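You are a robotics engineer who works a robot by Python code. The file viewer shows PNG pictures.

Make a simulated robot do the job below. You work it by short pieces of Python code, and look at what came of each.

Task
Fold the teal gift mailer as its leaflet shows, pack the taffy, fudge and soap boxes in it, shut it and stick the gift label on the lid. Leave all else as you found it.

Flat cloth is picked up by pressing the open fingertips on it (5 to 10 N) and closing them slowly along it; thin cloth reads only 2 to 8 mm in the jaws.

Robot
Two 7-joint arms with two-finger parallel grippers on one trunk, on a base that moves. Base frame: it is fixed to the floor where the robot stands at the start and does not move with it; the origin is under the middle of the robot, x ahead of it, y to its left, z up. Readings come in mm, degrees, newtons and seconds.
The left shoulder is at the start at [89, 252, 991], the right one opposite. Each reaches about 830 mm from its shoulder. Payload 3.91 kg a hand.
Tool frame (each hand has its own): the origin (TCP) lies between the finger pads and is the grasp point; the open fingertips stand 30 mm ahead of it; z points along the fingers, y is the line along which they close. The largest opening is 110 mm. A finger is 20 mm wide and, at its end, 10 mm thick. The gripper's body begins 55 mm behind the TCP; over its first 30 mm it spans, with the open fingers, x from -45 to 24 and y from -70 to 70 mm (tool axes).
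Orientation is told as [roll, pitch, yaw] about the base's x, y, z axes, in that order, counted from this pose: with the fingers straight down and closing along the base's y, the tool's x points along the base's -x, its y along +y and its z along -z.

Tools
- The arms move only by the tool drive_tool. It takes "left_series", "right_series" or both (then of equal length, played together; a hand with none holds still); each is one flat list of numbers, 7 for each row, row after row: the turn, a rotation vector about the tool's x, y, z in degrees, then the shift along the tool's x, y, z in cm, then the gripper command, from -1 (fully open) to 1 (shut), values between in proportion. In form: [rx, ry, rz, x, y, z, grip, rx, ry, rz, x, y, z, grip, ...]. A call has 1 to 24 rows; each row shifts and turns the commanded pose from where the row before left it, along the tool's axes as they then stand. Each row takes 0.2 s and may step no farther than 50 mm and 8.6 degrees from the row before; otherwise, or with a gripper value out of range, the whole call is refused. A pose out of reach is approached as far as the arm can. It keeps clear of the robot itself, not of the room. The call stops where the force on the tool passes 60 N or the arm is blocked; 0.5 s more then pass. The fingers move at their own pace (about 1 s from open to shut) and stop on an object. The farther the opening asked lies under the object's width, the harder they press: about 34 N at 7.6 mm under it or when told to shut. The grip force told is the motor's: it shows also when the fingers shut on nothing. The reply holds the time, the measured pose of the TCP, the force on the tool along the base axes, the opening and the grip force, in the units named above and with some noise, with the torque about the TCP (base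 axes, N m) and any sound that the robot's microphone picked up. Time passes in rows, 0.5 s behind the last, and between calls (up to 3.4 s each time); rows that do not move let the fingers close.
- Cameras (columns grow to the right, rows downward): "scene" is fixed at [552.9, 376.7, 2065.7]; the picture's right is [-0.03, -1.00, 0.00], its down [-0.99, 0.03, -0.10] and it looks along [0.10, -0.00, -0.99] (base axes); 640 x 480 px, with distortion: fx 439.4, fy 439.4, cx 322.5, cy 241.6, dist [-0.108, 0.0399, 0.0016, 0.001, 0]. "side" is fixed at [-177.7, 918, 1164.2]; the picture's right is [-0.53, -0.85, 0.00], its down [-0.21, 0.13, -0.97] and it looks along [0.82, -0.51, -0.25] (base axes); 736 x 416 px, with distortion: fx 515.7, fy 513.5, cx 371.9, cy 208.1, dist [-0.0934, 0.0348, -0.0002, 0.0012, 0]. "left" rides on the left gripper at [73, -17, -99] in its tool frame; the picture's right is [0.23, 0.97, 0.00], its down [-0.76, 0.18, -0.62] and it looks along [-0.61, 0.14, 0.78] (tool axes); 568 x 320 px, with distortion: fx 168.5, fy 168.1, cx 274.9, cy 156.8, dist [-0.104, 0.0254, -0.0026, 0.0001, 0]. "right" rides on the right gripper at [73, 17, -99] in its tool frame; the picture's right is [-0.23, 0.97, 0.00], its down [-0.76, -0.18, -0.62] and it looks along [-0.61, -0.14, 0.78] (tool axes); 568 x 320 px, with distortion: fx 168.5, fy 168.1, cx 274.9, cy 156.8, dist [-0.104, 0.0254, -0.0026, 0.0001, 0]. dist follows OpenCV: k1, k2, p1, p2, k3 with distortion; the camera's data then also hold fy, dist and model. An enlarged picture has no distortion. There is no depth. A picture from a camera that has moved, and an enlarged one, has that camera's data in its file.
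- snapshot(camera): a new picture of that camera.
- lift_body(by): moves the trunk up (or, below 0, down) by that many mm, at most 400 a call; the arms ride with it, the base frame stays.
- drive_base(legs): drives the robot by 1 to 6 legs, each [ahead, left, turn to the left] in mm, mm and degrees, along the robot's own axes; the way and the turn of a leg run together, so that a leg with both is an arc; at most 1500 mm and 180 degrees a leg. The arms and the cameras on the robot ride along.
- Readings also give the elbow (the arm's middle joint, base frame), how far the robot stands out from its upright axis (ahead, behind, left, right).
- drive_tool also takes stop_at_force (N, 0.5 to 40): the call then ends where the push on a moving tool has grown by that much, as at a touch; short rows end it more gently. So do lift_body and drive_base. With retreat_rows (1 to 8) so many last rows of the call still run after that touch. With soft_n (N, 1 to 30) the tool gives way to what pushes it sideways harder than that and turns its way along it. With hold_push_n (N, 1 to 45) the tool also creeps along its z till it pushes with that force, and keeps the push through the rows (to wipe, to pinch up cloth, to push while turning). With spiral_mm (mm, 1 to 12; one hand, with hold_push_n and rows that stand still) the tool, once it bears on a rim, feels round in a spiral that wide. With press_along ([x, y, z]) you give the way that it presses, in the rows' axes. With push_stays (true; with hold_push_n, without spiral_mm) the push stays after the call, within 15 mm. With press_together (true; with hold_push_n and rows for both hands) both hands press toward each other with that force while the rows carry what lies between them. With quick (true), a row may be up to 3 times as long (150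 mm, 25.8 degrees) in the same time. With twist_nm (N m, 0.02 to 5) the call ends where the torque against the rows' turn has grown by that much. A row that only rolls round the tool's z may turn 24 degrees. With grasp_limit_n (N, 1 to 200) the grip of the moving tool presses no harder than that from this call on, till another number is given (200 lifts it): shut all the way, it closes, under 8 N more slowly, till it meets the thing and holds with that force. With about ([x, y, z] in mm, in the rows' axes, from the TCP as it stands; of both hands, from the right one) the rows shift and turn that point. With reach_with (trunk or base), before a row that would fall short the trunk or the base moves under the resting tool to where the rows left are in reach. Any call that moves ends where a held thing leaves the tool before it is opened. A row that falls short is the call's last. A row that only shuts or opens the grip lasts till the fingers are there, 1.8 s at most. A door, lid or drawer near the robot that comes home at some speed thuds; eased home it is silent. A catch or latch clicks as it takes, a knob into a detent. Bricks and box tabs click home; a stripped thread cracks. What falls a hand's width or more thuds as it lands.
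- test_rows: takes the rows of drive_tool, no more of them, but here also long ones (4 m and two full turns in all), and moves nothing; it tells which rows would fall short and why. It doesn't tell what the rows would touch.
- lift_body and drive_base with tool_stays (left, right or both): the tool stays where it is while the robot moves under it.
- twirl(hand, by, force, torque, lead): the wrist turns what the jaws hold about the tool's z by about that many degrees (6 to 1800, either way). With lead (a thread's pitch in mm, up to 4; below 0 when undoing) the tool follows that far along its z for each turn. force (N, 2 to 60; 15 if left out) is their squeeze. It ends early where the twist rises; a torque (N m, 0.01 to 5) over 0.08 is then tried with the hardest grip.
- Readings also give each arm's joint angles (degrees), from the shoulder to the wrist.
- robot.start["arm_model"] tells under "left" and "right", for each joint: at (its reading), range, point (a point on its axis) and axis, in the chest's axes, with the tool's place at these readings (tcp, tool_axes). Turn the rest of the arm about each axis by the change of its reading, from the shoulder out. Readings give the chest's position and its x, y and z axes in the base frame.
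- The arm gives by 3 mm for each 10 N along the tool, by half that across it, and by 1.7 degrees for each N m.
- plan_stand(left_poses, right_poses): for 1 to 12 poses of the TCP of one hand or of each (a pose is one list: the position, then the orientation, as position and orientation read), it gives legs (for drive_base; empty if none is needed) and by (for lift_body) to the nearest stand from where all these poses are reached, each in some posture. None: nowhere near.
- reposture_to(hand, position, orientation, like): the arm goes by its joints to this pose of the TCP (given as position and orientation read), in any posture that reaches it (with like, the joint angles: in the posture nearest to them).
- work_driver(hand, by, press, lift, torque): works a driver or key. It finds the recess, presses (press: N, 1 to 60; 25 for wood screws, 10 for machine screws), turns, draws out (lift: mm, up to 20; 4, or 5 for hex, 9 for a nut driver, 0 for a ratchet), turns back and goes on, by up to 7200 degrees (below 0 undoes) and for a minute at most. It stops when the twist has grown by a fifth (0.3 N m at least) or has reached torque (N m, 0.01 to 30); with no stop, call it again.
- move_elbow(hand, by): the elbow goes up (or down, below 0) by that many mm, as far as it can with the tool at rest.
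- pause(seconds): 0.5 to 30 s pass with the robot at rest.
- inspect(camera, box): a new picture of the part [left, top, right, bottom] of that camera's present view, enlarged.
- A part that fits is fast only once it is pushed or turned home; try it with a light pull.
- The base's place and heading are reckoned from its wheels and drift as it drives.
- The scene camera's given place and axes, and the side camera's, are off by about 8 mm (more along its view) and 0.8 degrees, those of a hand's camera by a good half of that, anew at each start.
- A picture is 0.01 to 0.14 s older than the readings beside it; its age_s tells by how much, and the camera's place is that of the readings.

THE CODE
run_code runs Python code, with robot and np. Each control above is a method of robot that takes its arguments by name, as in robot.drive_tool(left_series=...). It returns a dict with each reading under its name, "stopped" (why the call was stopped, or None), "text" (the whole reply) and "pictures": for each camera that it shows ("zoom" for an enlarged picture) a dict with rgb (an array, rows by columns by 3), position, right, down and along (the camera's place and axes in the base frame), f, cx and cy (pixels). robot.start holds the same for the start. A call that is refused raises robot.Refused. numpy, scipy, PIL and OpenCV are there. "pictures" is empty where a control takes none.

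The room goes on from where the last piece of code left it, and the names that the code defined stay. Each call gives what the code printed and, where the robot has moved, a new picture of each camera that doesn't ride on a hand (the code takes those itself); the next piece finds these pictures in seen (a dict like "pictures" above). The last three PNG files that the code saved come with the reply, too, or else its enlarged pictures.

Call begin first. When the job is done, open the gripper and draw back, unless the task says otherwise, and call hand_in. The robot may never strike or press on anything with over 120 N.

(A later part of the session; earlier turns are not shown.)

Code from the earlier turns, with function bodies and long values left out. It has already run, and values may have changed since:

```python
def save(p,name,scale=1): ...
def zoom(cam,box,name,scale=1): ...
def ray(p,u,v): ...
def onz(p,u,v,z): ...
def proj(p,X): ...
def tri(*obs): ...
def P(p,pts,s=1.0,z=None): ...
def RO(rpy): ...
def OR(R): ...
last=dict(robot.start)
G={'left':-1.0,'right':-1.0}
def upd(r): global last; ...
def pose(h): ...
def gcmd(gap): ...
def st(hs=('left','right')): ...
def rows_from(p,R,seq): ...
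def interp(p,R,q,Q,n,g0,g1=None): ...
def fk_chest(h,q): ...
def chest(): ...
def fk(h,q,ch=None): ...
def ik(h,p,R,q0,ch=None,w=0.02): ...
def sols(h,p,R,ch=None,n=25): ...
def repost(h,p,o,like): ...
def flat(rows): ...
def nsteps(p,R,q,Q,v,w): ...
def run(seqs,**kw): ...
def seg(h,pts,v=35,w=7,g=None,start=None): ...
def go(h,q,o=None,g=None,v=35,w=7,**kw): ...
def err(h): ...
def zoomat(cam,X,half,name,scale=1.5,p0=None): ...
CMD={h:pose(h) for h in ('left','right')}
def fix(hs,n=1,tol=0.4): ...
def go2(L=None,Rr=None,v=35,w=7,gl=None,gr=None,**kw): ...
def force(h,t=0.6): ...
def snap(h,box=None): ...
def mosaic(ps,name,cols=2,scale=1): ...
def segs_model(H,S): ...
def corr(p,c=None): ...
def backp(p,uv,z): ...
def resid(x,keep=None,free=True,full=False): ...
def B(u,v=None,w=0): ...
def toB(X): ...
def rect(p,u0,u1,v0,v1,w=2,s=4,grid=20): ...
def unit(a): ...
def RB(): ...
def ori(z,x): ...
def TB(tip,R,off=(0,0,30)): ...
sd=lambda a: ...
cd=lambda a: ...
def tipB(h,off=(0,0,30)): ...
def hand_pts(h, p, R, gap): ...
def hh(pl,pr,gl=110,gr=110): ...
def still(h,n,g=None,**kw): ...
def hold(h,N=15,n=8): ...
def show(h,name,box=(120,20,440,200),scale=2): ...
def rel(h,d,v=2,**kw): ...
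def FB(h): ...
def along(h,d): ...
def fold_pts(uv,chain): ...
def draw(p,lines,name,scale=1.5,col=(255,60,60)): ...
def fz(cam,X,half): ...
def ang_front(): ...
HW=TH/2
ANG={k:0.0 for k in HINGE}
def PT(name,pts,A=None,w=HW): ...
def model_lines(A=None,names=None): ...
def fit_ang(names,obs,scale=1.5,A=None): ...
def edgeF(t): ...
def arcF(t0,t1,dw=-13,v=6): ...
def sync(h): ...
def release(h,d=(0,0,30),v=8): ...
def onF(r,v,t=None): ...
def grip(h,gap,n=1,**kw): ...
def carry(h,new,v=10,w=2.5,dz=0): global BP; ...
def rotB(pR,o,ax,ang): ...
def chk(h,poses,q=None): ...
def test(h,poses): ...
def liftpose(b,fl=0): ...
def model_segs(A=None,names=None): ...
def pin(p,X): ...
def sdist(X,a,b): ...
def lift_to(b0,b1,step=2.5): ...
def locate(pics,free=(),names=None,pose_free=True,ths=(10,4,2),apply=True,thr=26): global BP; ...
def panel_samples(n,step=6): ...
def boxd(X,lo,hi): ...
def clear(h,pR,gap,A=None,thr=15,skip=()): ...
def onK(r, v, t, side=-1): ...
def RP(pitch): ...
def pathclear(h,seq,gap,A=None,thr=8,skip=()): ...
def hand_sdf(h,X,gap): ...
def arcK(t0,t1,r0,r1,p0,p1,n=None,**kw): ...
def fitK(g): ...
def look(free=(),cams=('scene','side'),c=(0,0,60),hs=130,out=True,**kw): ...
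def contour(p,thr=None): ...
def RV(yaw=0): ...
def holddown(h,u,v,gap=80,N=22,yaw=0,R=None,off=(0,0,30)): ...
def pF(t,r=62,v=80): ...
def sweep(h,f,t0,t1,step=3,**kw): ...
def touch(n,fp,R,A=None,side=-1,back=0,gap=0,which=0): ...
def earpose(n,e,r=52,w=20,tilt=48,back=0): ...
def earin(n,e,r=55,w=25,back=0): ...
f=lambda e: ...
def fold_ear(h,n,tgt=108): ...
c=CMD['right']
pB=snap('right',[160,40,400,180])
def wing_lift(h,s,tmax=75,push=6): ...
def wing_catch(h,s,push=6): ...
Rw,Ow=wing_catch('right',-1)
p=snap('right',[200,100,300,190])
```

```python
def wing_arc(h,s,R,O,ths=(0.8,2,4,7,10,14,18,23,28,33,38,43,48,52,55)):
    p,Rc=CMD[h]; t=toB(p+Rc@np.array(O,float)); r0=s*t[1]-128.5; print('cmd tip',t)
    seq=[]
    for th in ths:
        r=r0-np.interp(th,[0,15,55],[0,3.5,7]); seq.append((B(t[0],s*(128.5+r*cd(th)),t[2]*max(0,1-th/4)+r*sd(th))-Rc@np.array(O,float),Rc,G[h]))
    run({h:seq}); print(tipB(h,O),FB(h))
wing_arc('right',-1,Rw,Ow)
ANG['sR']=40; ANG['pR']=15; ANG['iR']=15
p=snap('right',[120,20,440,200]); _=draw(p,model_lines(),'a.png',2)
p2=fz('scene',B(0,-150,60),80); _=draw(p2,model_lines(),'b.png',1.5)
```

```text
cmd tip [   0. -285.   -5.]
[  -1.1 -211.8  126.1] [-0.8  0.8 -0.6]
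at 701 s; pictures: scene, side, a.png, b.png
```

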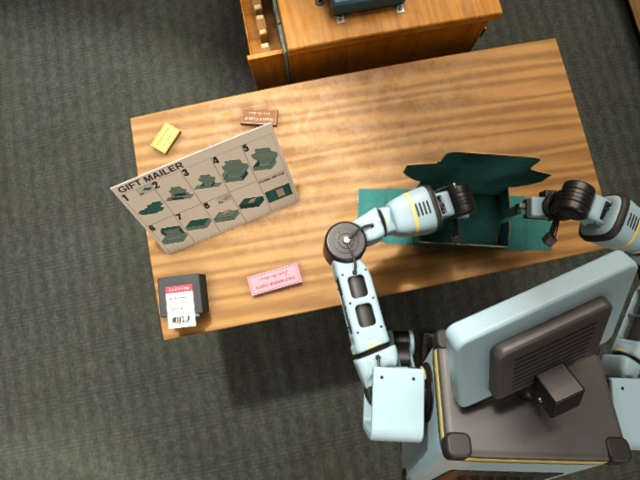

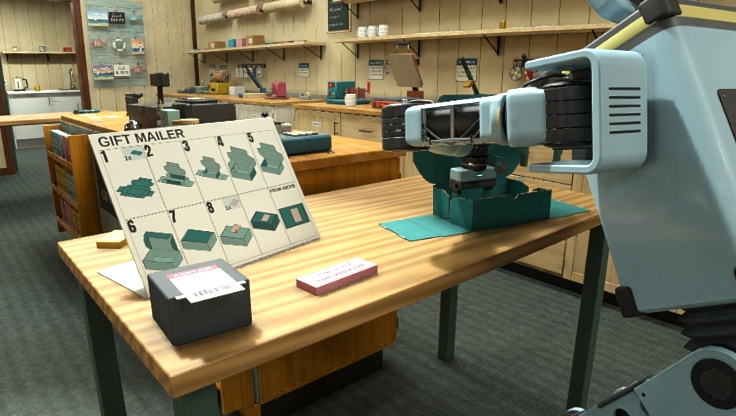

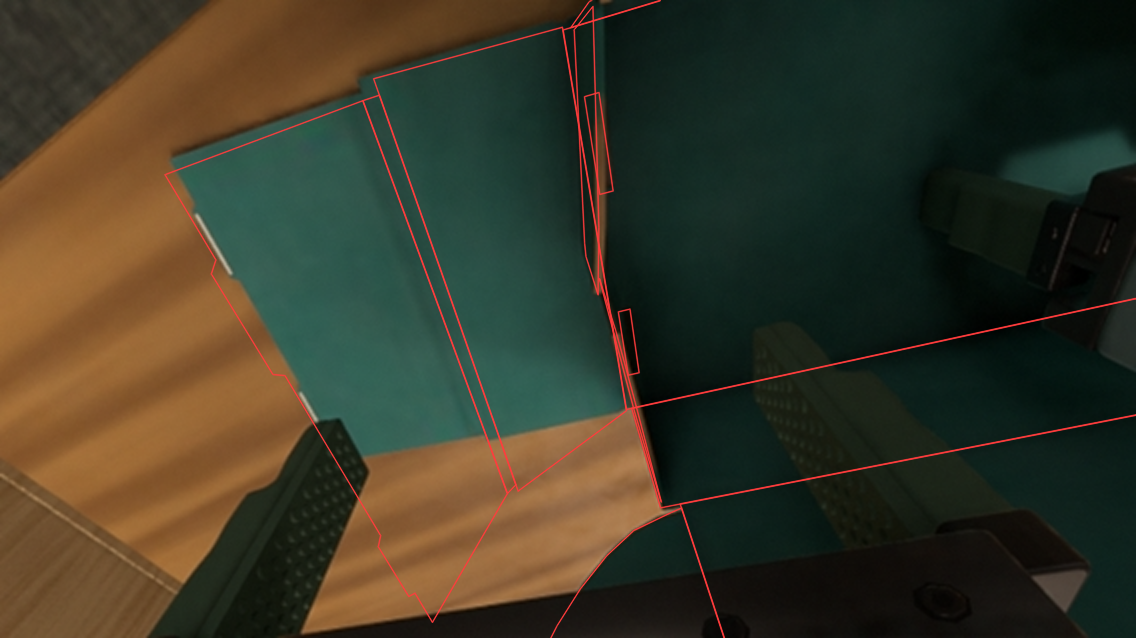

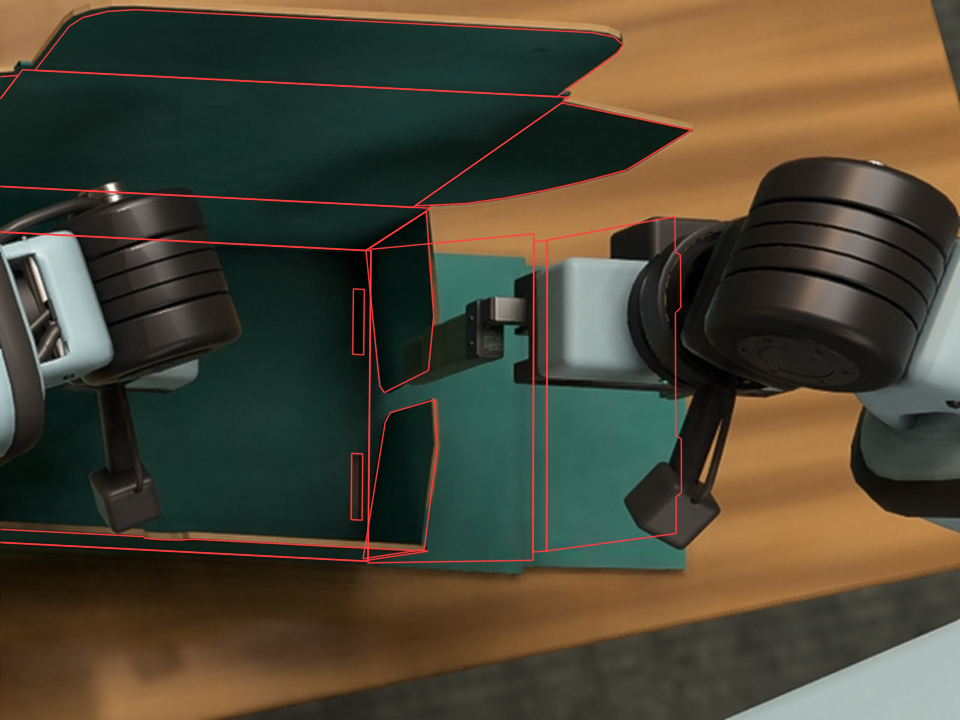

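```python
ANG['sR']=ANG['pR']=ANG['iR']=0
def grip_front(h,s):
    R=RV(-90*s); t=ANG['F']; R=ori((cd(t),0,-sd(t)),(0,s,0))
    go(h,*TB(onF(125,50*s),R),g=gcmd(26)); go(h,*TB(onF(42,50*s),R),v=12); fix(h,2); grip(h,0,grasp_limit_n=30); st([h])
def tilt_box(h,base,a0,a1):
    n=int(abs(a1-a0)/1.5)+1
    run({h:[rotB(base,(81.5,0,0),(0,1,0),a)+(G[h],) for a in np.linspace(a0,a1,n+1)[1:]]})
def under(s,tilt=55,gap=30):
    R=ori((0,-s*sd(tilt),-cd(tilt)),(-1,0,0)); sg=1 if R[2,1]>0 else -1
    return R,(0,-sg*gap/2,30)      # top edge of the lower finger's tip
Ru,Ou=under(-1)
go('right',*TB((-15,-310,100),Ru,Ou),g=gcmd(30)); go('right',*TB((-15,-305,12),Ru,Ou),v=15); fix('right'); print(clear('right',CMD['right'],30,thr=25))
release('left',(0,0,25)); rel('left',(-10,0,105),v=20)
ps=look([],out=False)
grip_front('left',1); GB=CMD['left']
tilt_box('left',GB,0,14); print(FB('left'))
p=snap('right',[120,20,440,200]); save(p,'a.png',2); save(fz('side',B(0,-100,30),90),'b.png',1.5)
```

```text
['fing-iR:15']
locate d [-0.4, 0.48, 0.07] n [348, 509] med [1.01, 0.59]
[743.1 -25.9  -4.3] {}
left p [664.   29.3 872.7] o [  1.6  -0.2 -94.4] F [ 0.  -0.7  0.5] gap 2.5 gf 33.8 J [112  28 -90 116  81 -90  -2]
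[0.1 0.  0.5]
at 718 s; pictures: scene, side, a.png, b.png
```

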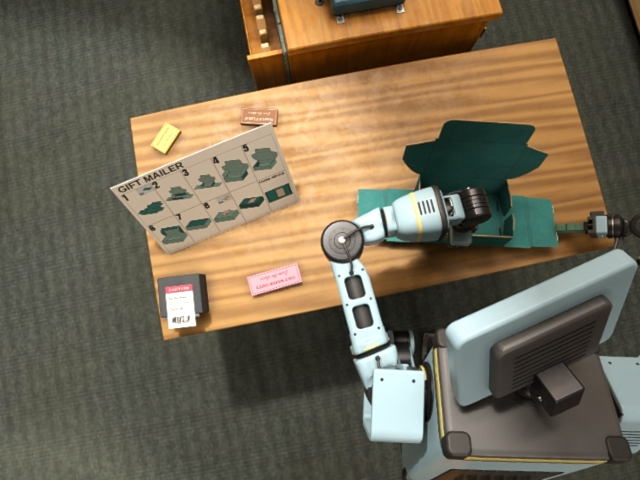

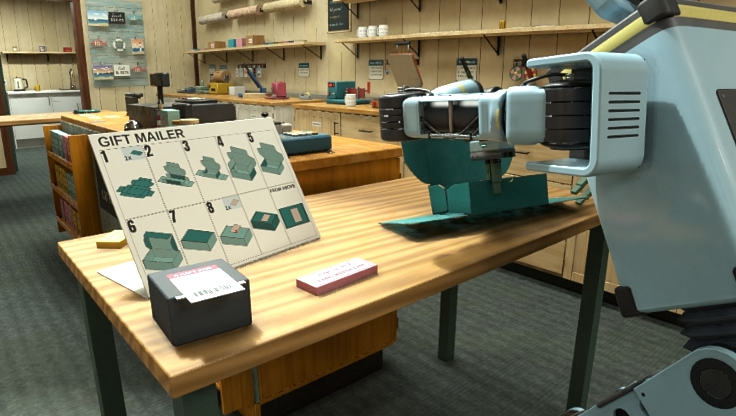

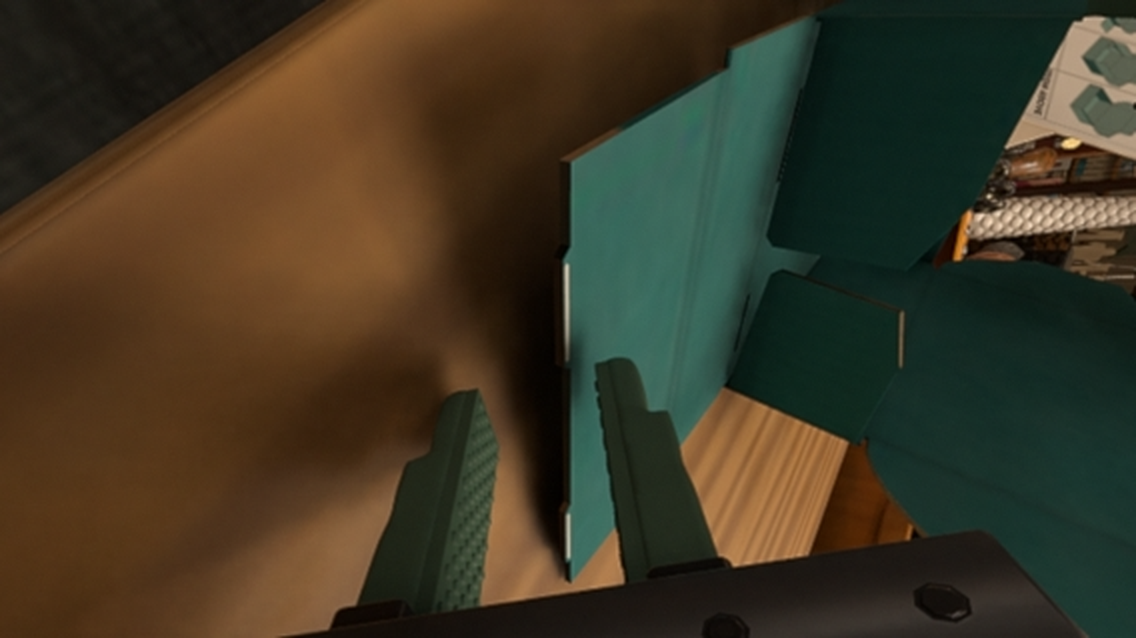

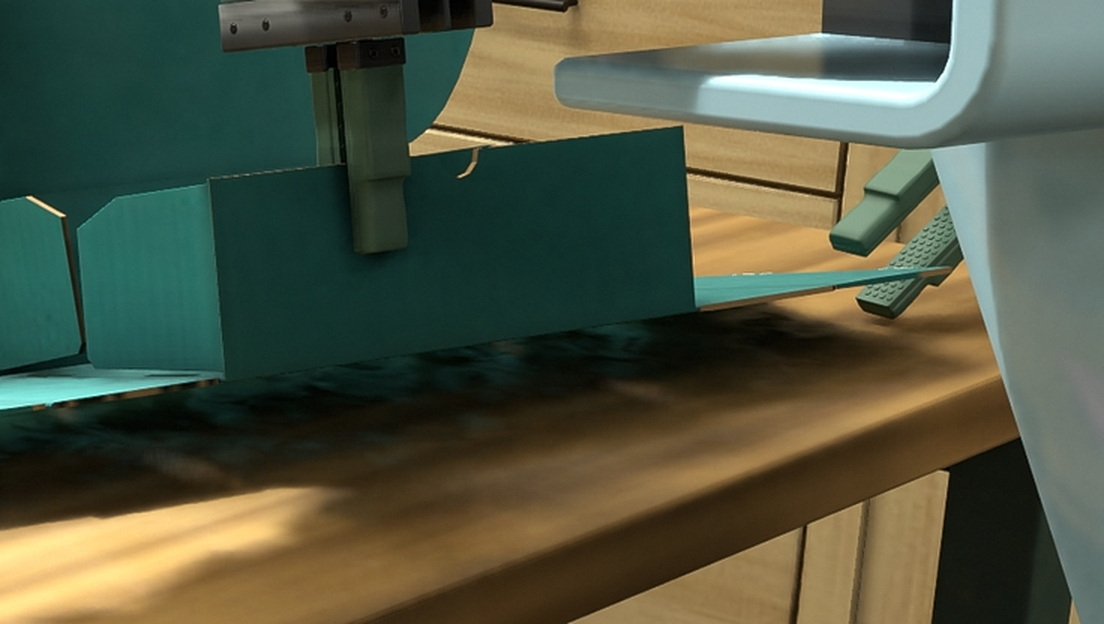

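```python
go('right',*TB((-15,-268,12.5),Ru,Ou),v=5); print(FB('right'),tipB('right',Ou))
tilt_box('left',GB,14,0); print(FB('left'),FB('right'))
p=snap('right',[120,20,440,200]); save(p,'a.png',2)
```

```text
[ 0.2  0.1 -0.5] [ -16.1 -269.3   12.9]
[-0.5  0.1 -0.3] [ 0.5 -1.  -1.1]
at 723 s; pictures: scene, side, a.png
```

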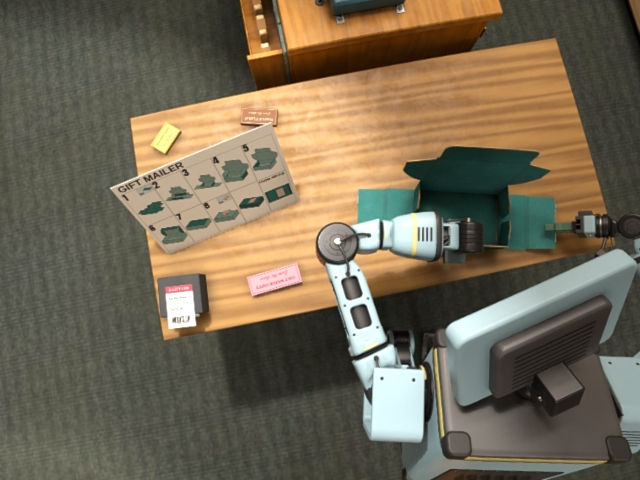

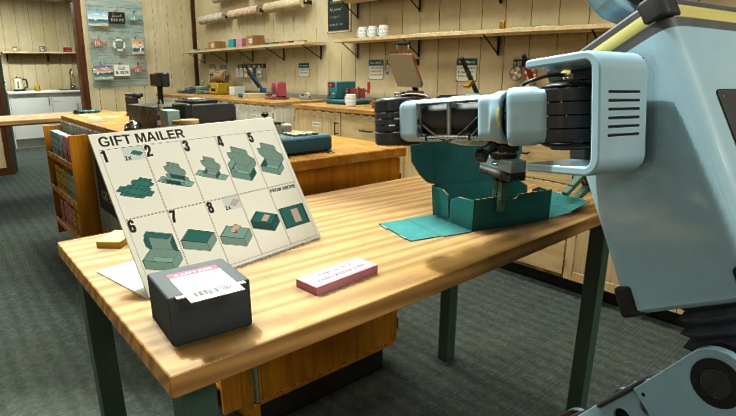

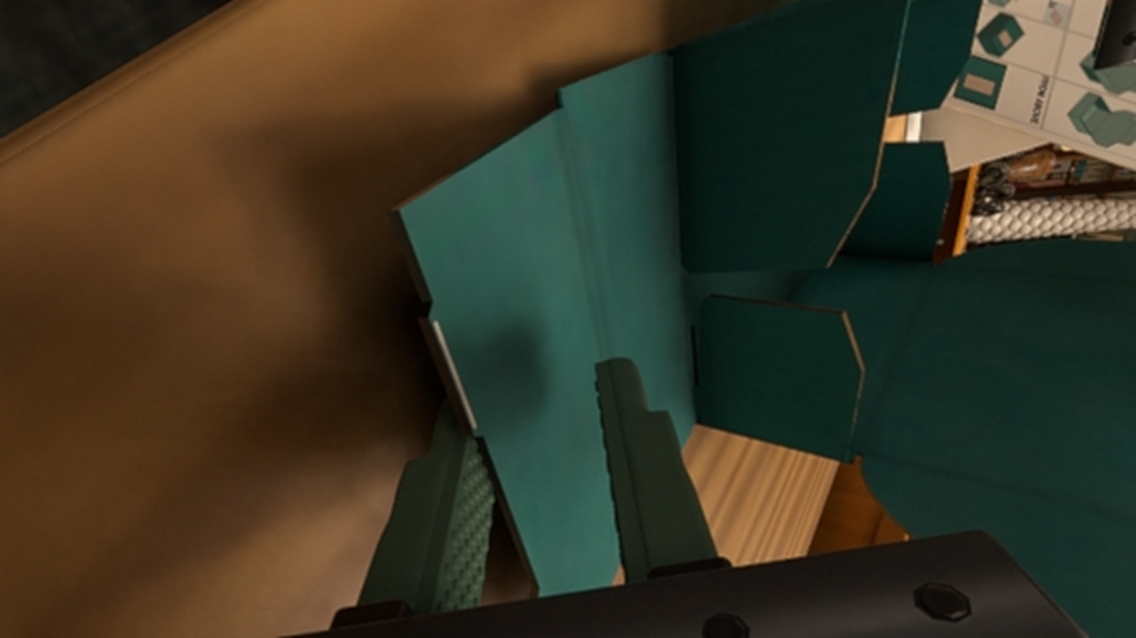

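```python
def pW(s,th,r=136,u=-15,R=None,O=None):
    return TB((u,s*(128.5+r*cd(th)+HW*sd(th)),HW+r*sd(th)-HW*cd(th)),R,O)
f=lambda t: pW(-1,t,np.interp(t,[5,40,80],[140,134,128]),R=Ru,O=Ou)
print(hh(CMD['left'],f(80),3,30),clear('right',f(80),30,{'sR':80}))
for a,b in((5,25),(25,50),(50,78)):
    sweep('right',f,a,b,step=2.5); print(b,FB('right'),FB('left'))
ANG['sR']=70; ANG['pR']=8; ANG['iR']=8
p=snap('right',[120,20,440,200]); p2=fz('scene',B(0,-100,60),80); locate([p,p2],free=['sR','pR','iR']); print({k:round(v,1) for k,v in ANG.items()})
_=draw(p,model_lines(),'a.png',2);_=draw(p2,model_lines(),'b.png',1.5)
```

```text
128.0325465330573 ['fing-iR:1']
25 [ 0.2 -2.4 -0.4] [-0.4  1.4  0.6]
50 [-0.9 -1.9  0.1] [-0.   1.4 -0.4]
78 [ 0.3 -1.8  1. ] [-0.   1.9 -1.3]
locate d [7.29, 0.62, -1.37, -0.79, -6.57, 13.69] n [232, 300] med [0.78, 0.63]
{'F': 88.5, 'K': 87, 'lid': -1, 'tuck': 0.0, 'eFL': 85, 'eKL': 87, 'sL': 0.0, 'pL': 0.0, 'iL': 0.0, 'fL': 0.0, 'eFR': 82, 'eKR': 85, 'sR': np.float64(69.2), 'pR': np.float64(1.4), 'iR': np.float64(21.7), 'fR': 0.0}
at 732 s; pictures: scene, side, a.png, b.png
```

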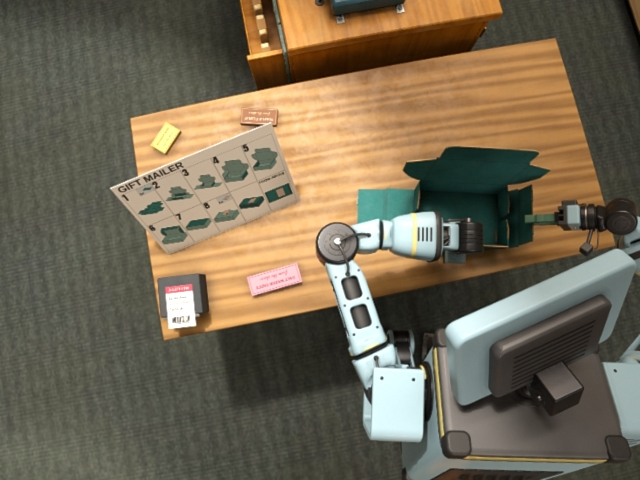

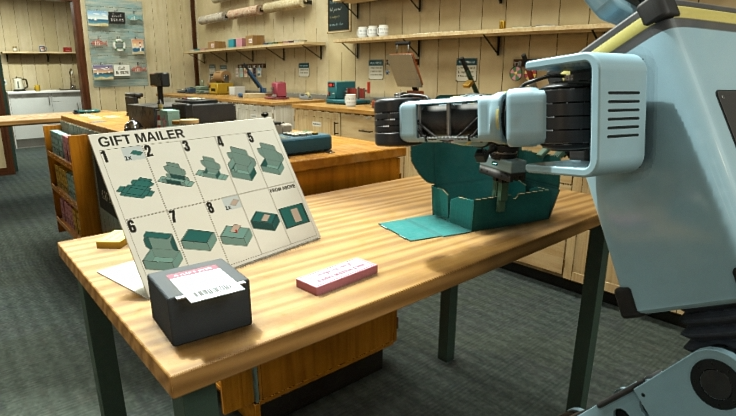

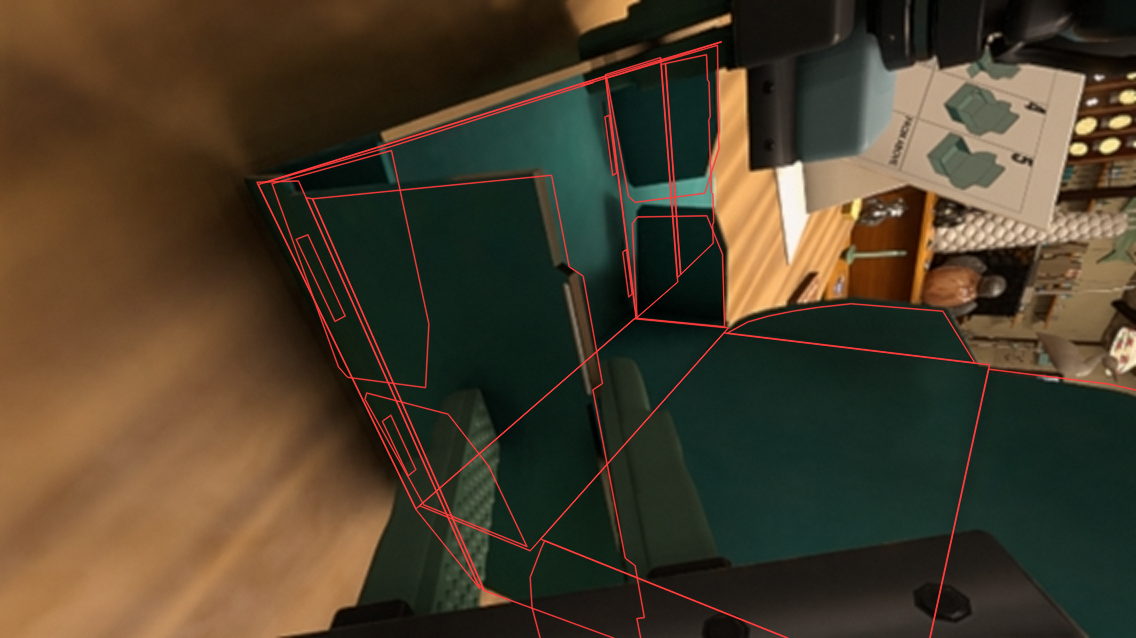

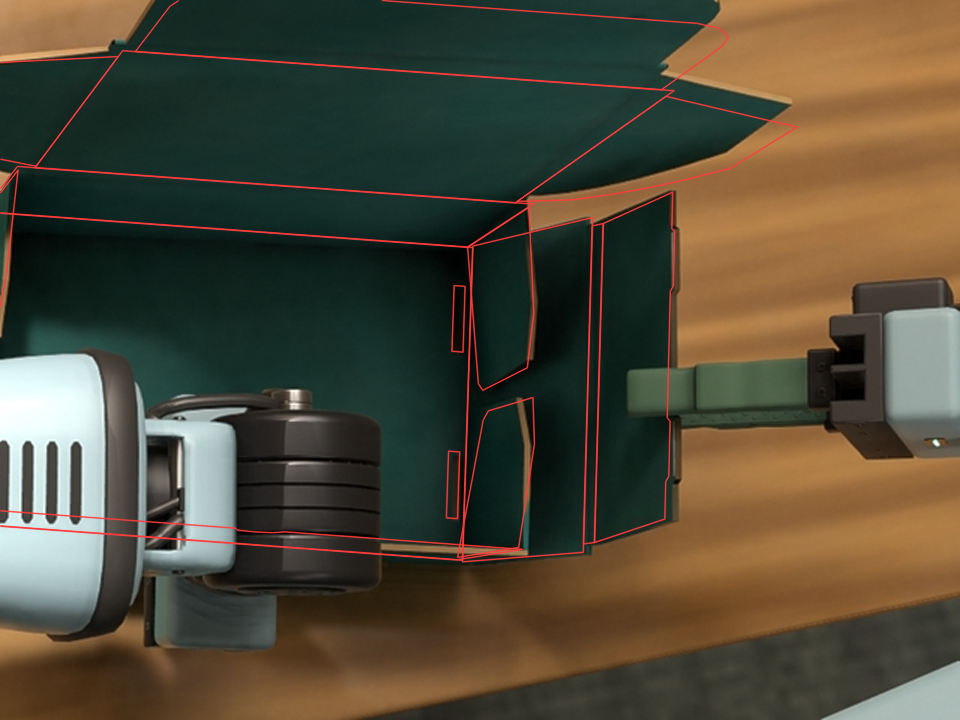

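```python
BP=np.array([743.1,-25.9,-4.3])
sweep('right',f,78,50,step=4); rel('right',(0,-75,50),v=15)
grip('left',26); rel('left',(0,0,85),v=15); go('left',*TB((-60,200,150),RV(0)),g=gcmd(80))
ANG['sR']=45; ANG['pR']=2; ANG['iR']=2
ps=look(['sR','iR','K','F'],hs=110)
```

```text
locate d [1.94, -0.81, 0.45, -7.17, 8.14, -2.16, 2.45] n [547, 582] med [0.35, 0.45]
[745.  -26.7  -3.9] {'sR': np.float64(37.8), 'iR': np.float64(10.1), 'K': np.float64(84.8), 'F': np.float64(90.9)}
at 743 s; pictures: scene, side, a.png, b.png
```

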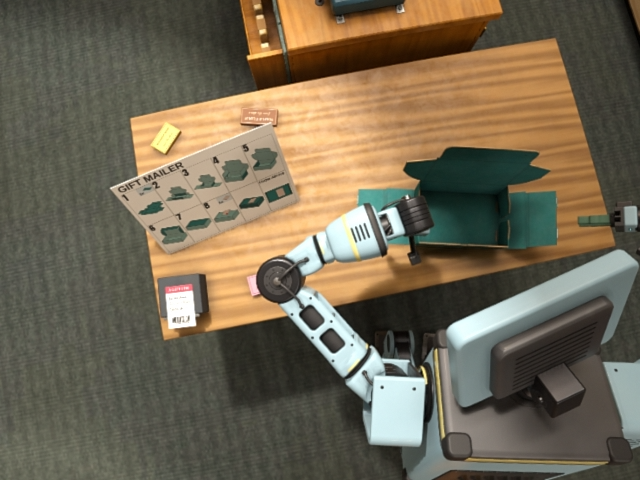

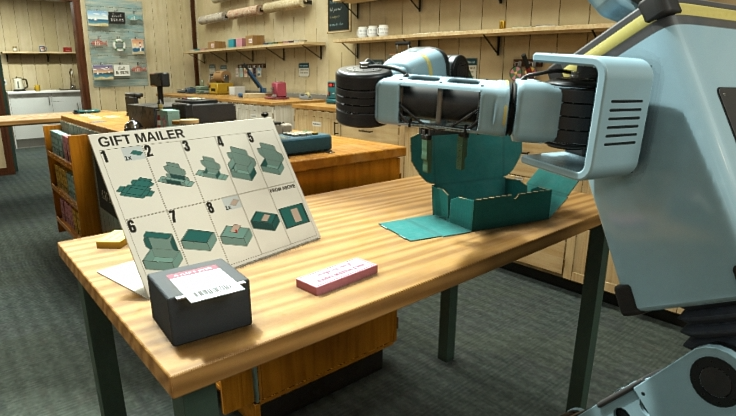

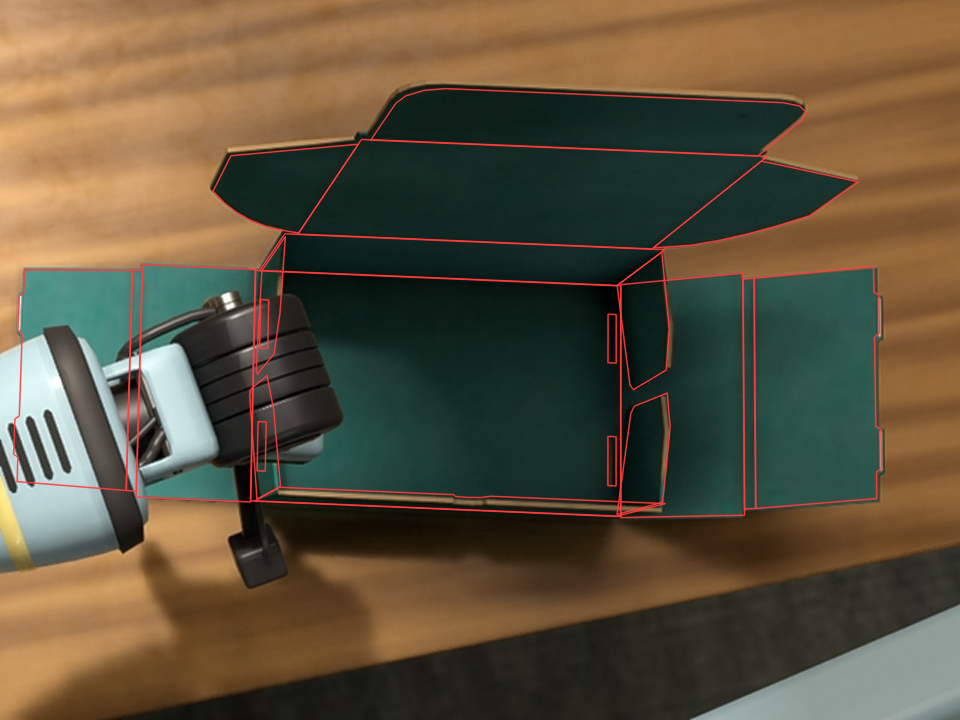

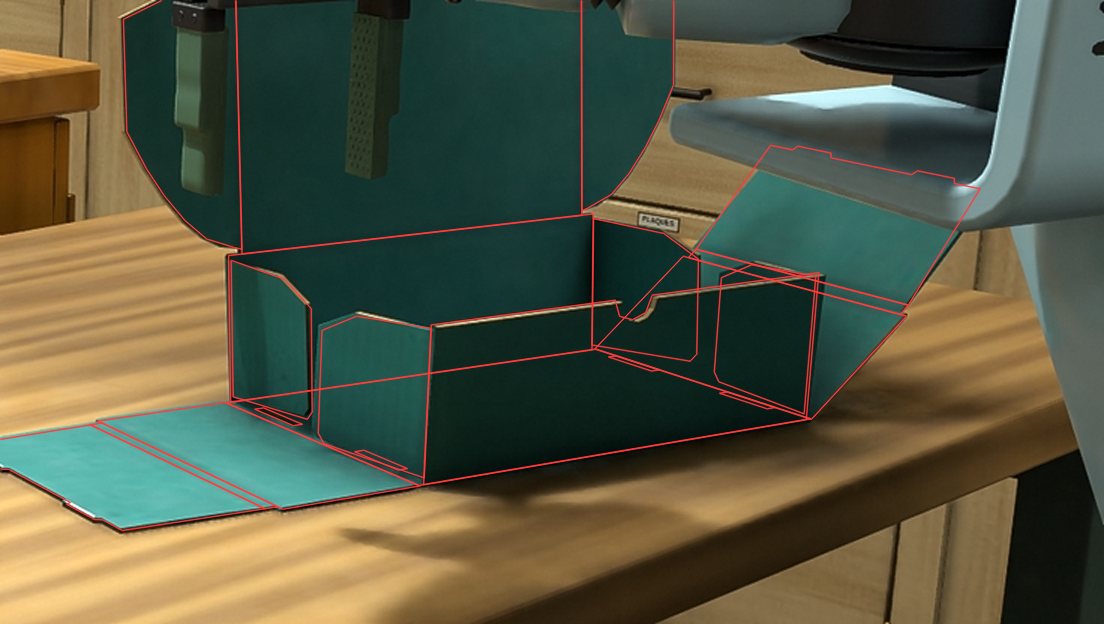

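```python
ANG['F']=89.5; ANG['pR']=6; ANG['iR']=6
holddown('left',6,64,N=24); ps=look([],out=False)
def rollpose(s,sw,sp,sdist_=58,gap=70,u=-4,back=0):
    n='L' if s>0 else 'R'; al=sw+sp; tilt=float(np.clip(97-al,0,50))
    R=ori((0,-s*sd(tilt),-cd(tilt)),(-1,0,0))
    return touch('i'+n,(u,s*(215+sdist_)),R,{'s'+n:sw,'p'+n:sp/2,'i'+n:sp/2},gap=gap,which=-s,back=back)
def rollA(s,sw,sp):
    n='L' if s>0 else 'R'; return {'s'+n:sw,'p'+n:sp/2,'i'+n:sp/2}
for sw,sp in((38,12),(60,22),(90,24),(90,60),(90,90)):
    print(sw,sp,clear('right',rollpose(-1,sw,sp),70,rollA(-1,sw,sp),12),round(hh(pose('left'),rollpose(-1,sw,sp),80,70)))
a=rollpose(-1,38,12,back=12); s=seg('right',[(a[0]+RB()@[0,-40,10],a[1]),a],v=15,g=gcmd(70)); bad=pathclear('right',s,70,thr=4); print(bad); assert not bad
run({'right':s}); fix('right')
def roll(h,s,path,step=3,**kw):
    seq=[]
    for (a,b),(c,d) in zip(path[:-1],path[1:]):
        n=int(np.ceil(max(abs(c-a)*1.5,abs(d-b))/step))
        seq+=[rollpose(s,a+(c-a)*i/n,b+(d-b)*i/n,**kw) for i in range(1,n+1)]
    return run({h:seg(h,seq,v=8,w=6)})
go('right',*rollpose(-1,38,12),v=4)
roll('right',-1,[(38,12),(60,22),(90,26)]); print(FB('right'))
roll('right',-1,[(90,26),(90,55)]); print(FB('right'))
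ANG.update(rollA(-1,90,55)); ANG['eFR']=90; ANG['eKR']=90
p=snap('right',[120,20,440,200]); _=draw(p,model_lines(),'a.png',2)
p=snap('left',[20,60,280,230]); _=draw(p,model_lines(),'b.png',2)
p=fz('side',B(0,-100,80),60); _=draw(p,model_lines(),'c.png',1.5)
```

```text
hold [ 6.4 62.4  3.3] [-3.1  3.4 23.8]
locate d [0.1, 0.23, 0.06] n [363, 455] med [0.49, 0.52]
[745.1 -26.5  -3.8] {}
38 12 ['fing-iR:0'] 232
60 22 ['fing-iR:0'] 168
90 24 ['fing-iR:0'] 74
90 60 ['fing-iR:0'] 38
90 90 ['fing-iR:-0'] 25
[]
[-0.1 -1.5 -0.7]
[ 0.8 -2.9  0.2]
at 762 s; pictures: scene, side, a.png, b.png, c.png
```

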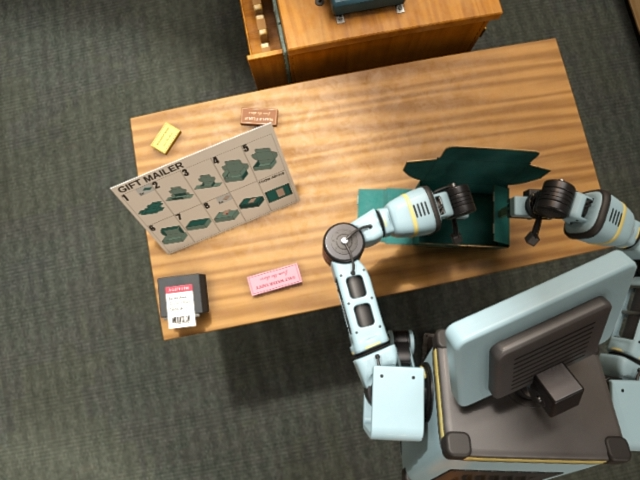

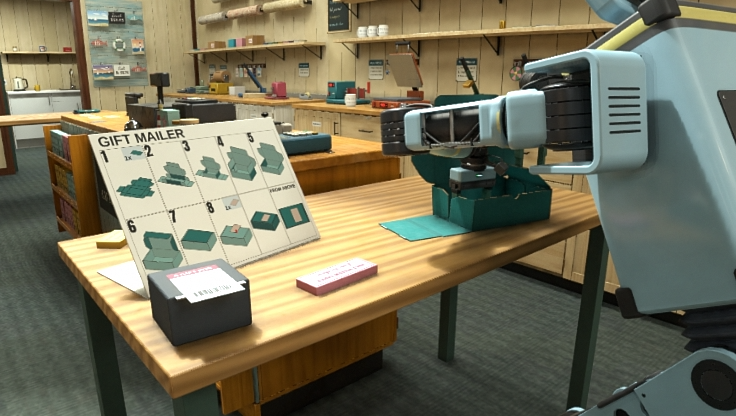

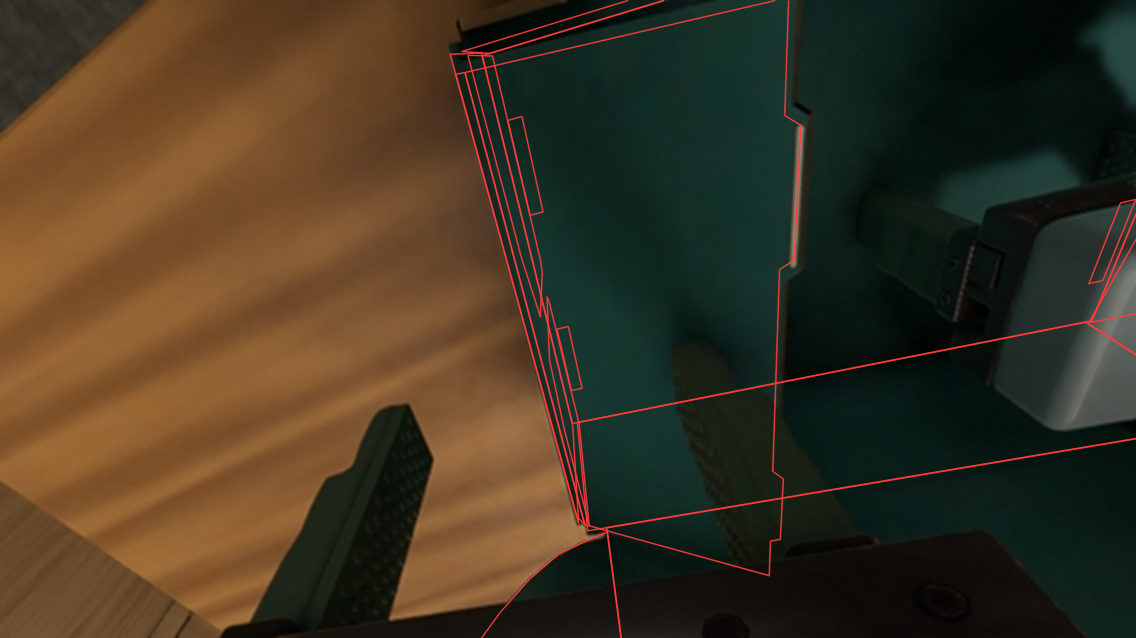

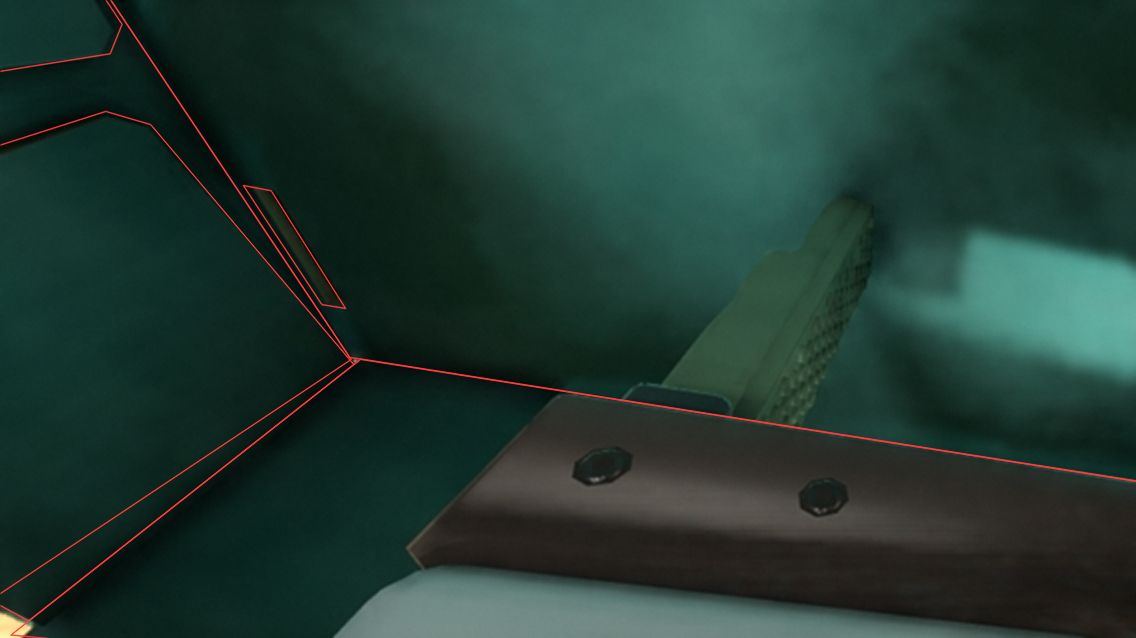

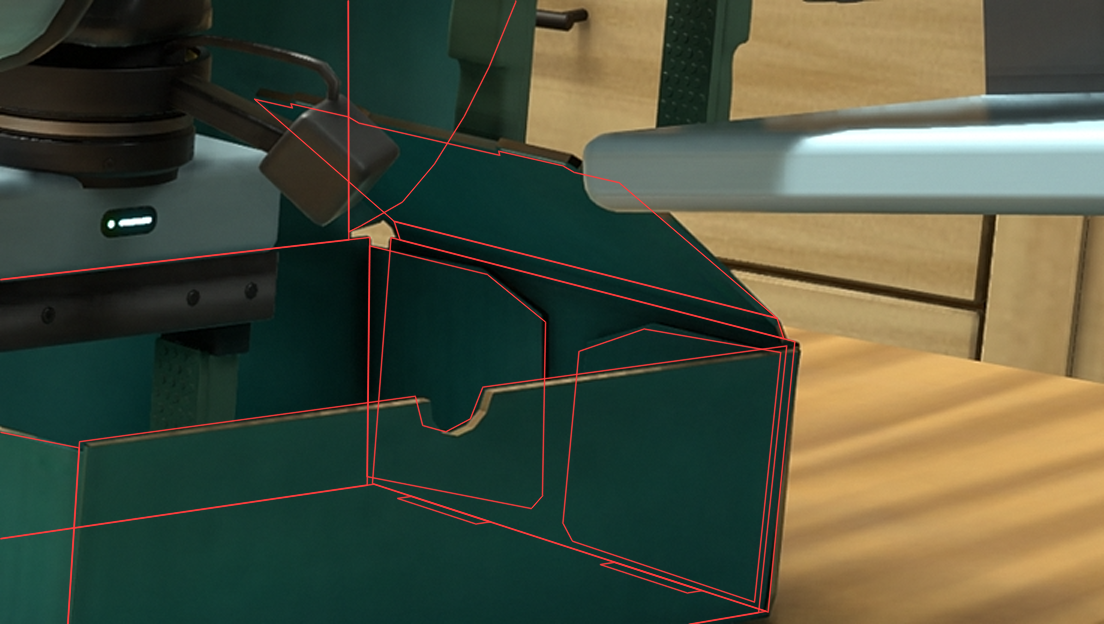

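```python
def downpose(s,sp,sd_=58,u=-4,vout=131.5):
    n='L' if s>0 else 'R'; X=PT('i'+n,[(u,s*(215+sd_),0)],rollA(s,90,sp))[0]
    gap=min(70,vout-s*X[1]); R=RV(0)
    return TB(X,R,(0,-s*gap/2,30))+(gcmd(gap),)
def down(h,s,a,b,step=2.5,**kw):
    n=int(np.ceil(abs(b-a)/step)); return run({h:[downpose(s,t) for t in np.linspace(a,b,n+1)[1:]]},**kw)
roll('right',-1,[(90,55),(90,90)]); print(FB('right'))
run({'right':[downpose(-1,91)]*2})
down('right',-1,91,120); print(FB('right'),last['right_finger_gap'],last['right_grip_force'],err('right'))
ANG.update(rollA(-1,90,120))
p=snap('right',[120,20,440,200]); _=draw(p,model_lines(),'a.png',2)
p=fz('side',B(0,-100,60),50); _=draw(p,model_lines(),'c.png',1.5); save(p,'b.png',1.5)
```

```text
[ 1.5 -0.3  1.6]
[0.5 2.2 1.1] 59.8 1.2 [-1.1 -2.   1.9  0.2 -0.3 -0.2]
at 769 s; pictures: scene, side, a.png, c.png, b.png
```

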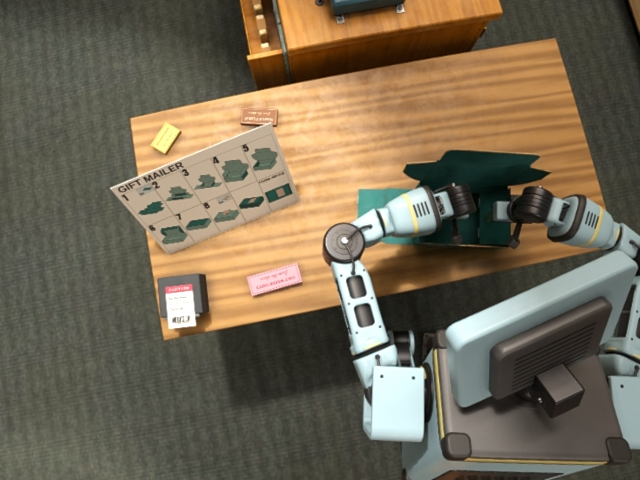

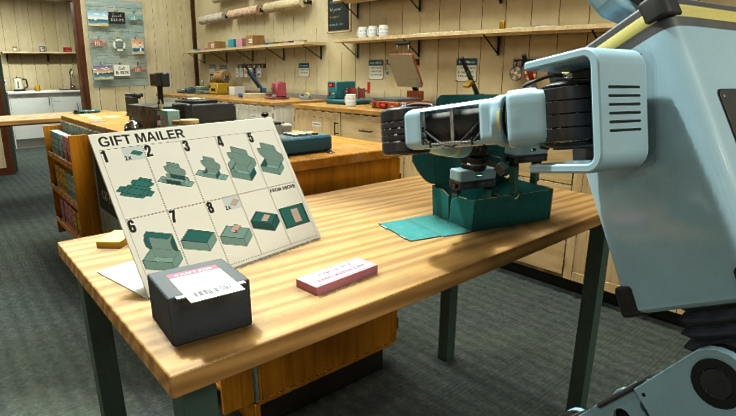

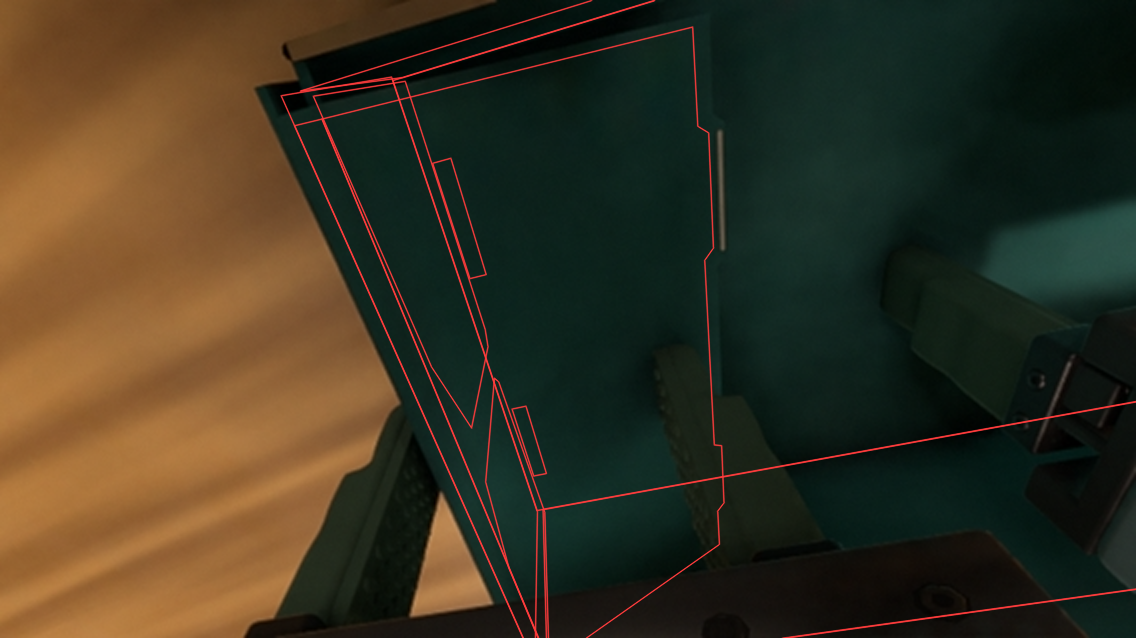

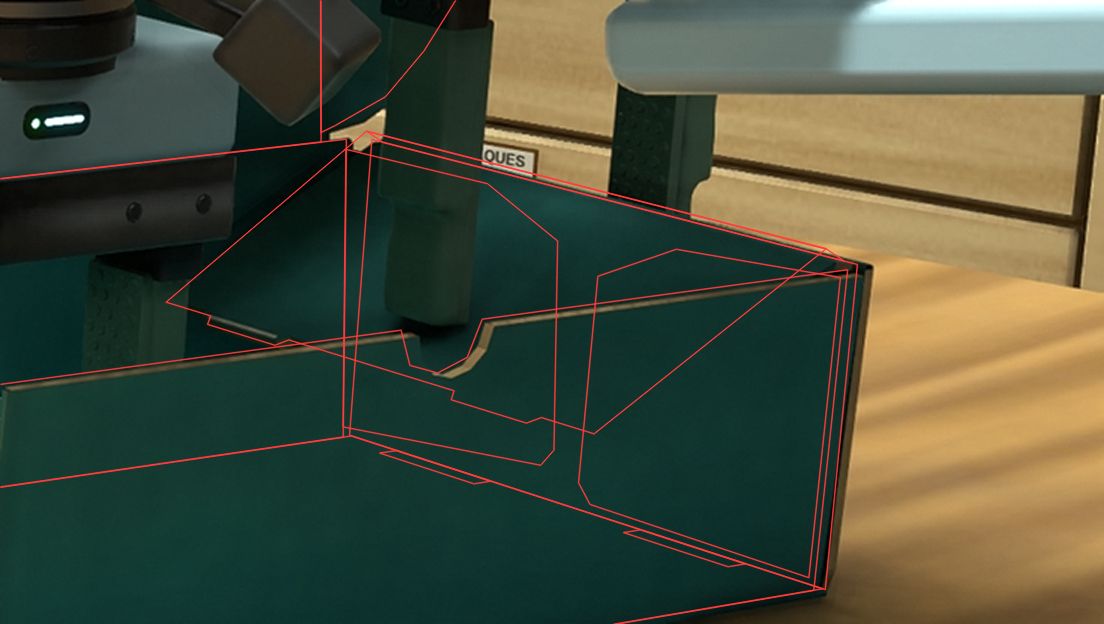

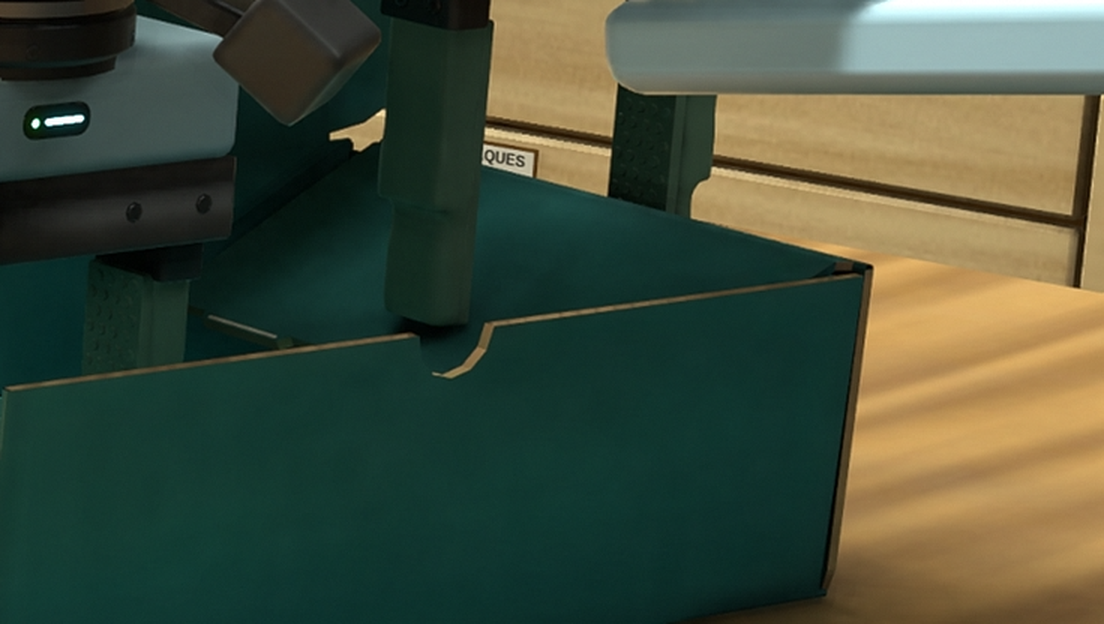

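```python
def snd(r):
    t=[l for l in r['text'].split('\n') if any(w in l.lower() for w in('sound','click','heard','thud','crack'))]
    if t: print('SOUND',t)
fix('right')
for a,b in((120,145),(145,165)):
    r=down('right',-1,a,b,grasp_limit_n=25); snd(r); print(b,FB('right'),last['right_finger_gap'],last['right_grip_force'],err('right'))
fix('right')
r=down('right',-1,165,180); snd(r); print(FB('right'),last['right_finger_gap'],last['right_grip_force'],err('right'))
ANG.update(rollA(-1,90,180))
p=snap('right',[120,20,440,200]); _=draw(p,model_lines(),'a.png',2)
p=fz('scene',B(0,-100,40),45); save(p,'b.png',1.5)
```

```text
145 [-0.1  0.9  1.7] 43.9 0.5 [ 1.3  1.2 -0.8  0.   0.2  0.3]
165 [-0.4  4.9  4. ] 26.9 4.2 [ 2.2  4.6  0.1  0.1 -0.3  0.3]
[-0.  16.9 13.1] 21.1 17.7 [ 1.4  3.   3.6  1.4 -0.2 -0.3]
at 776 s; pictures: scene, side, a.png, b.png
```

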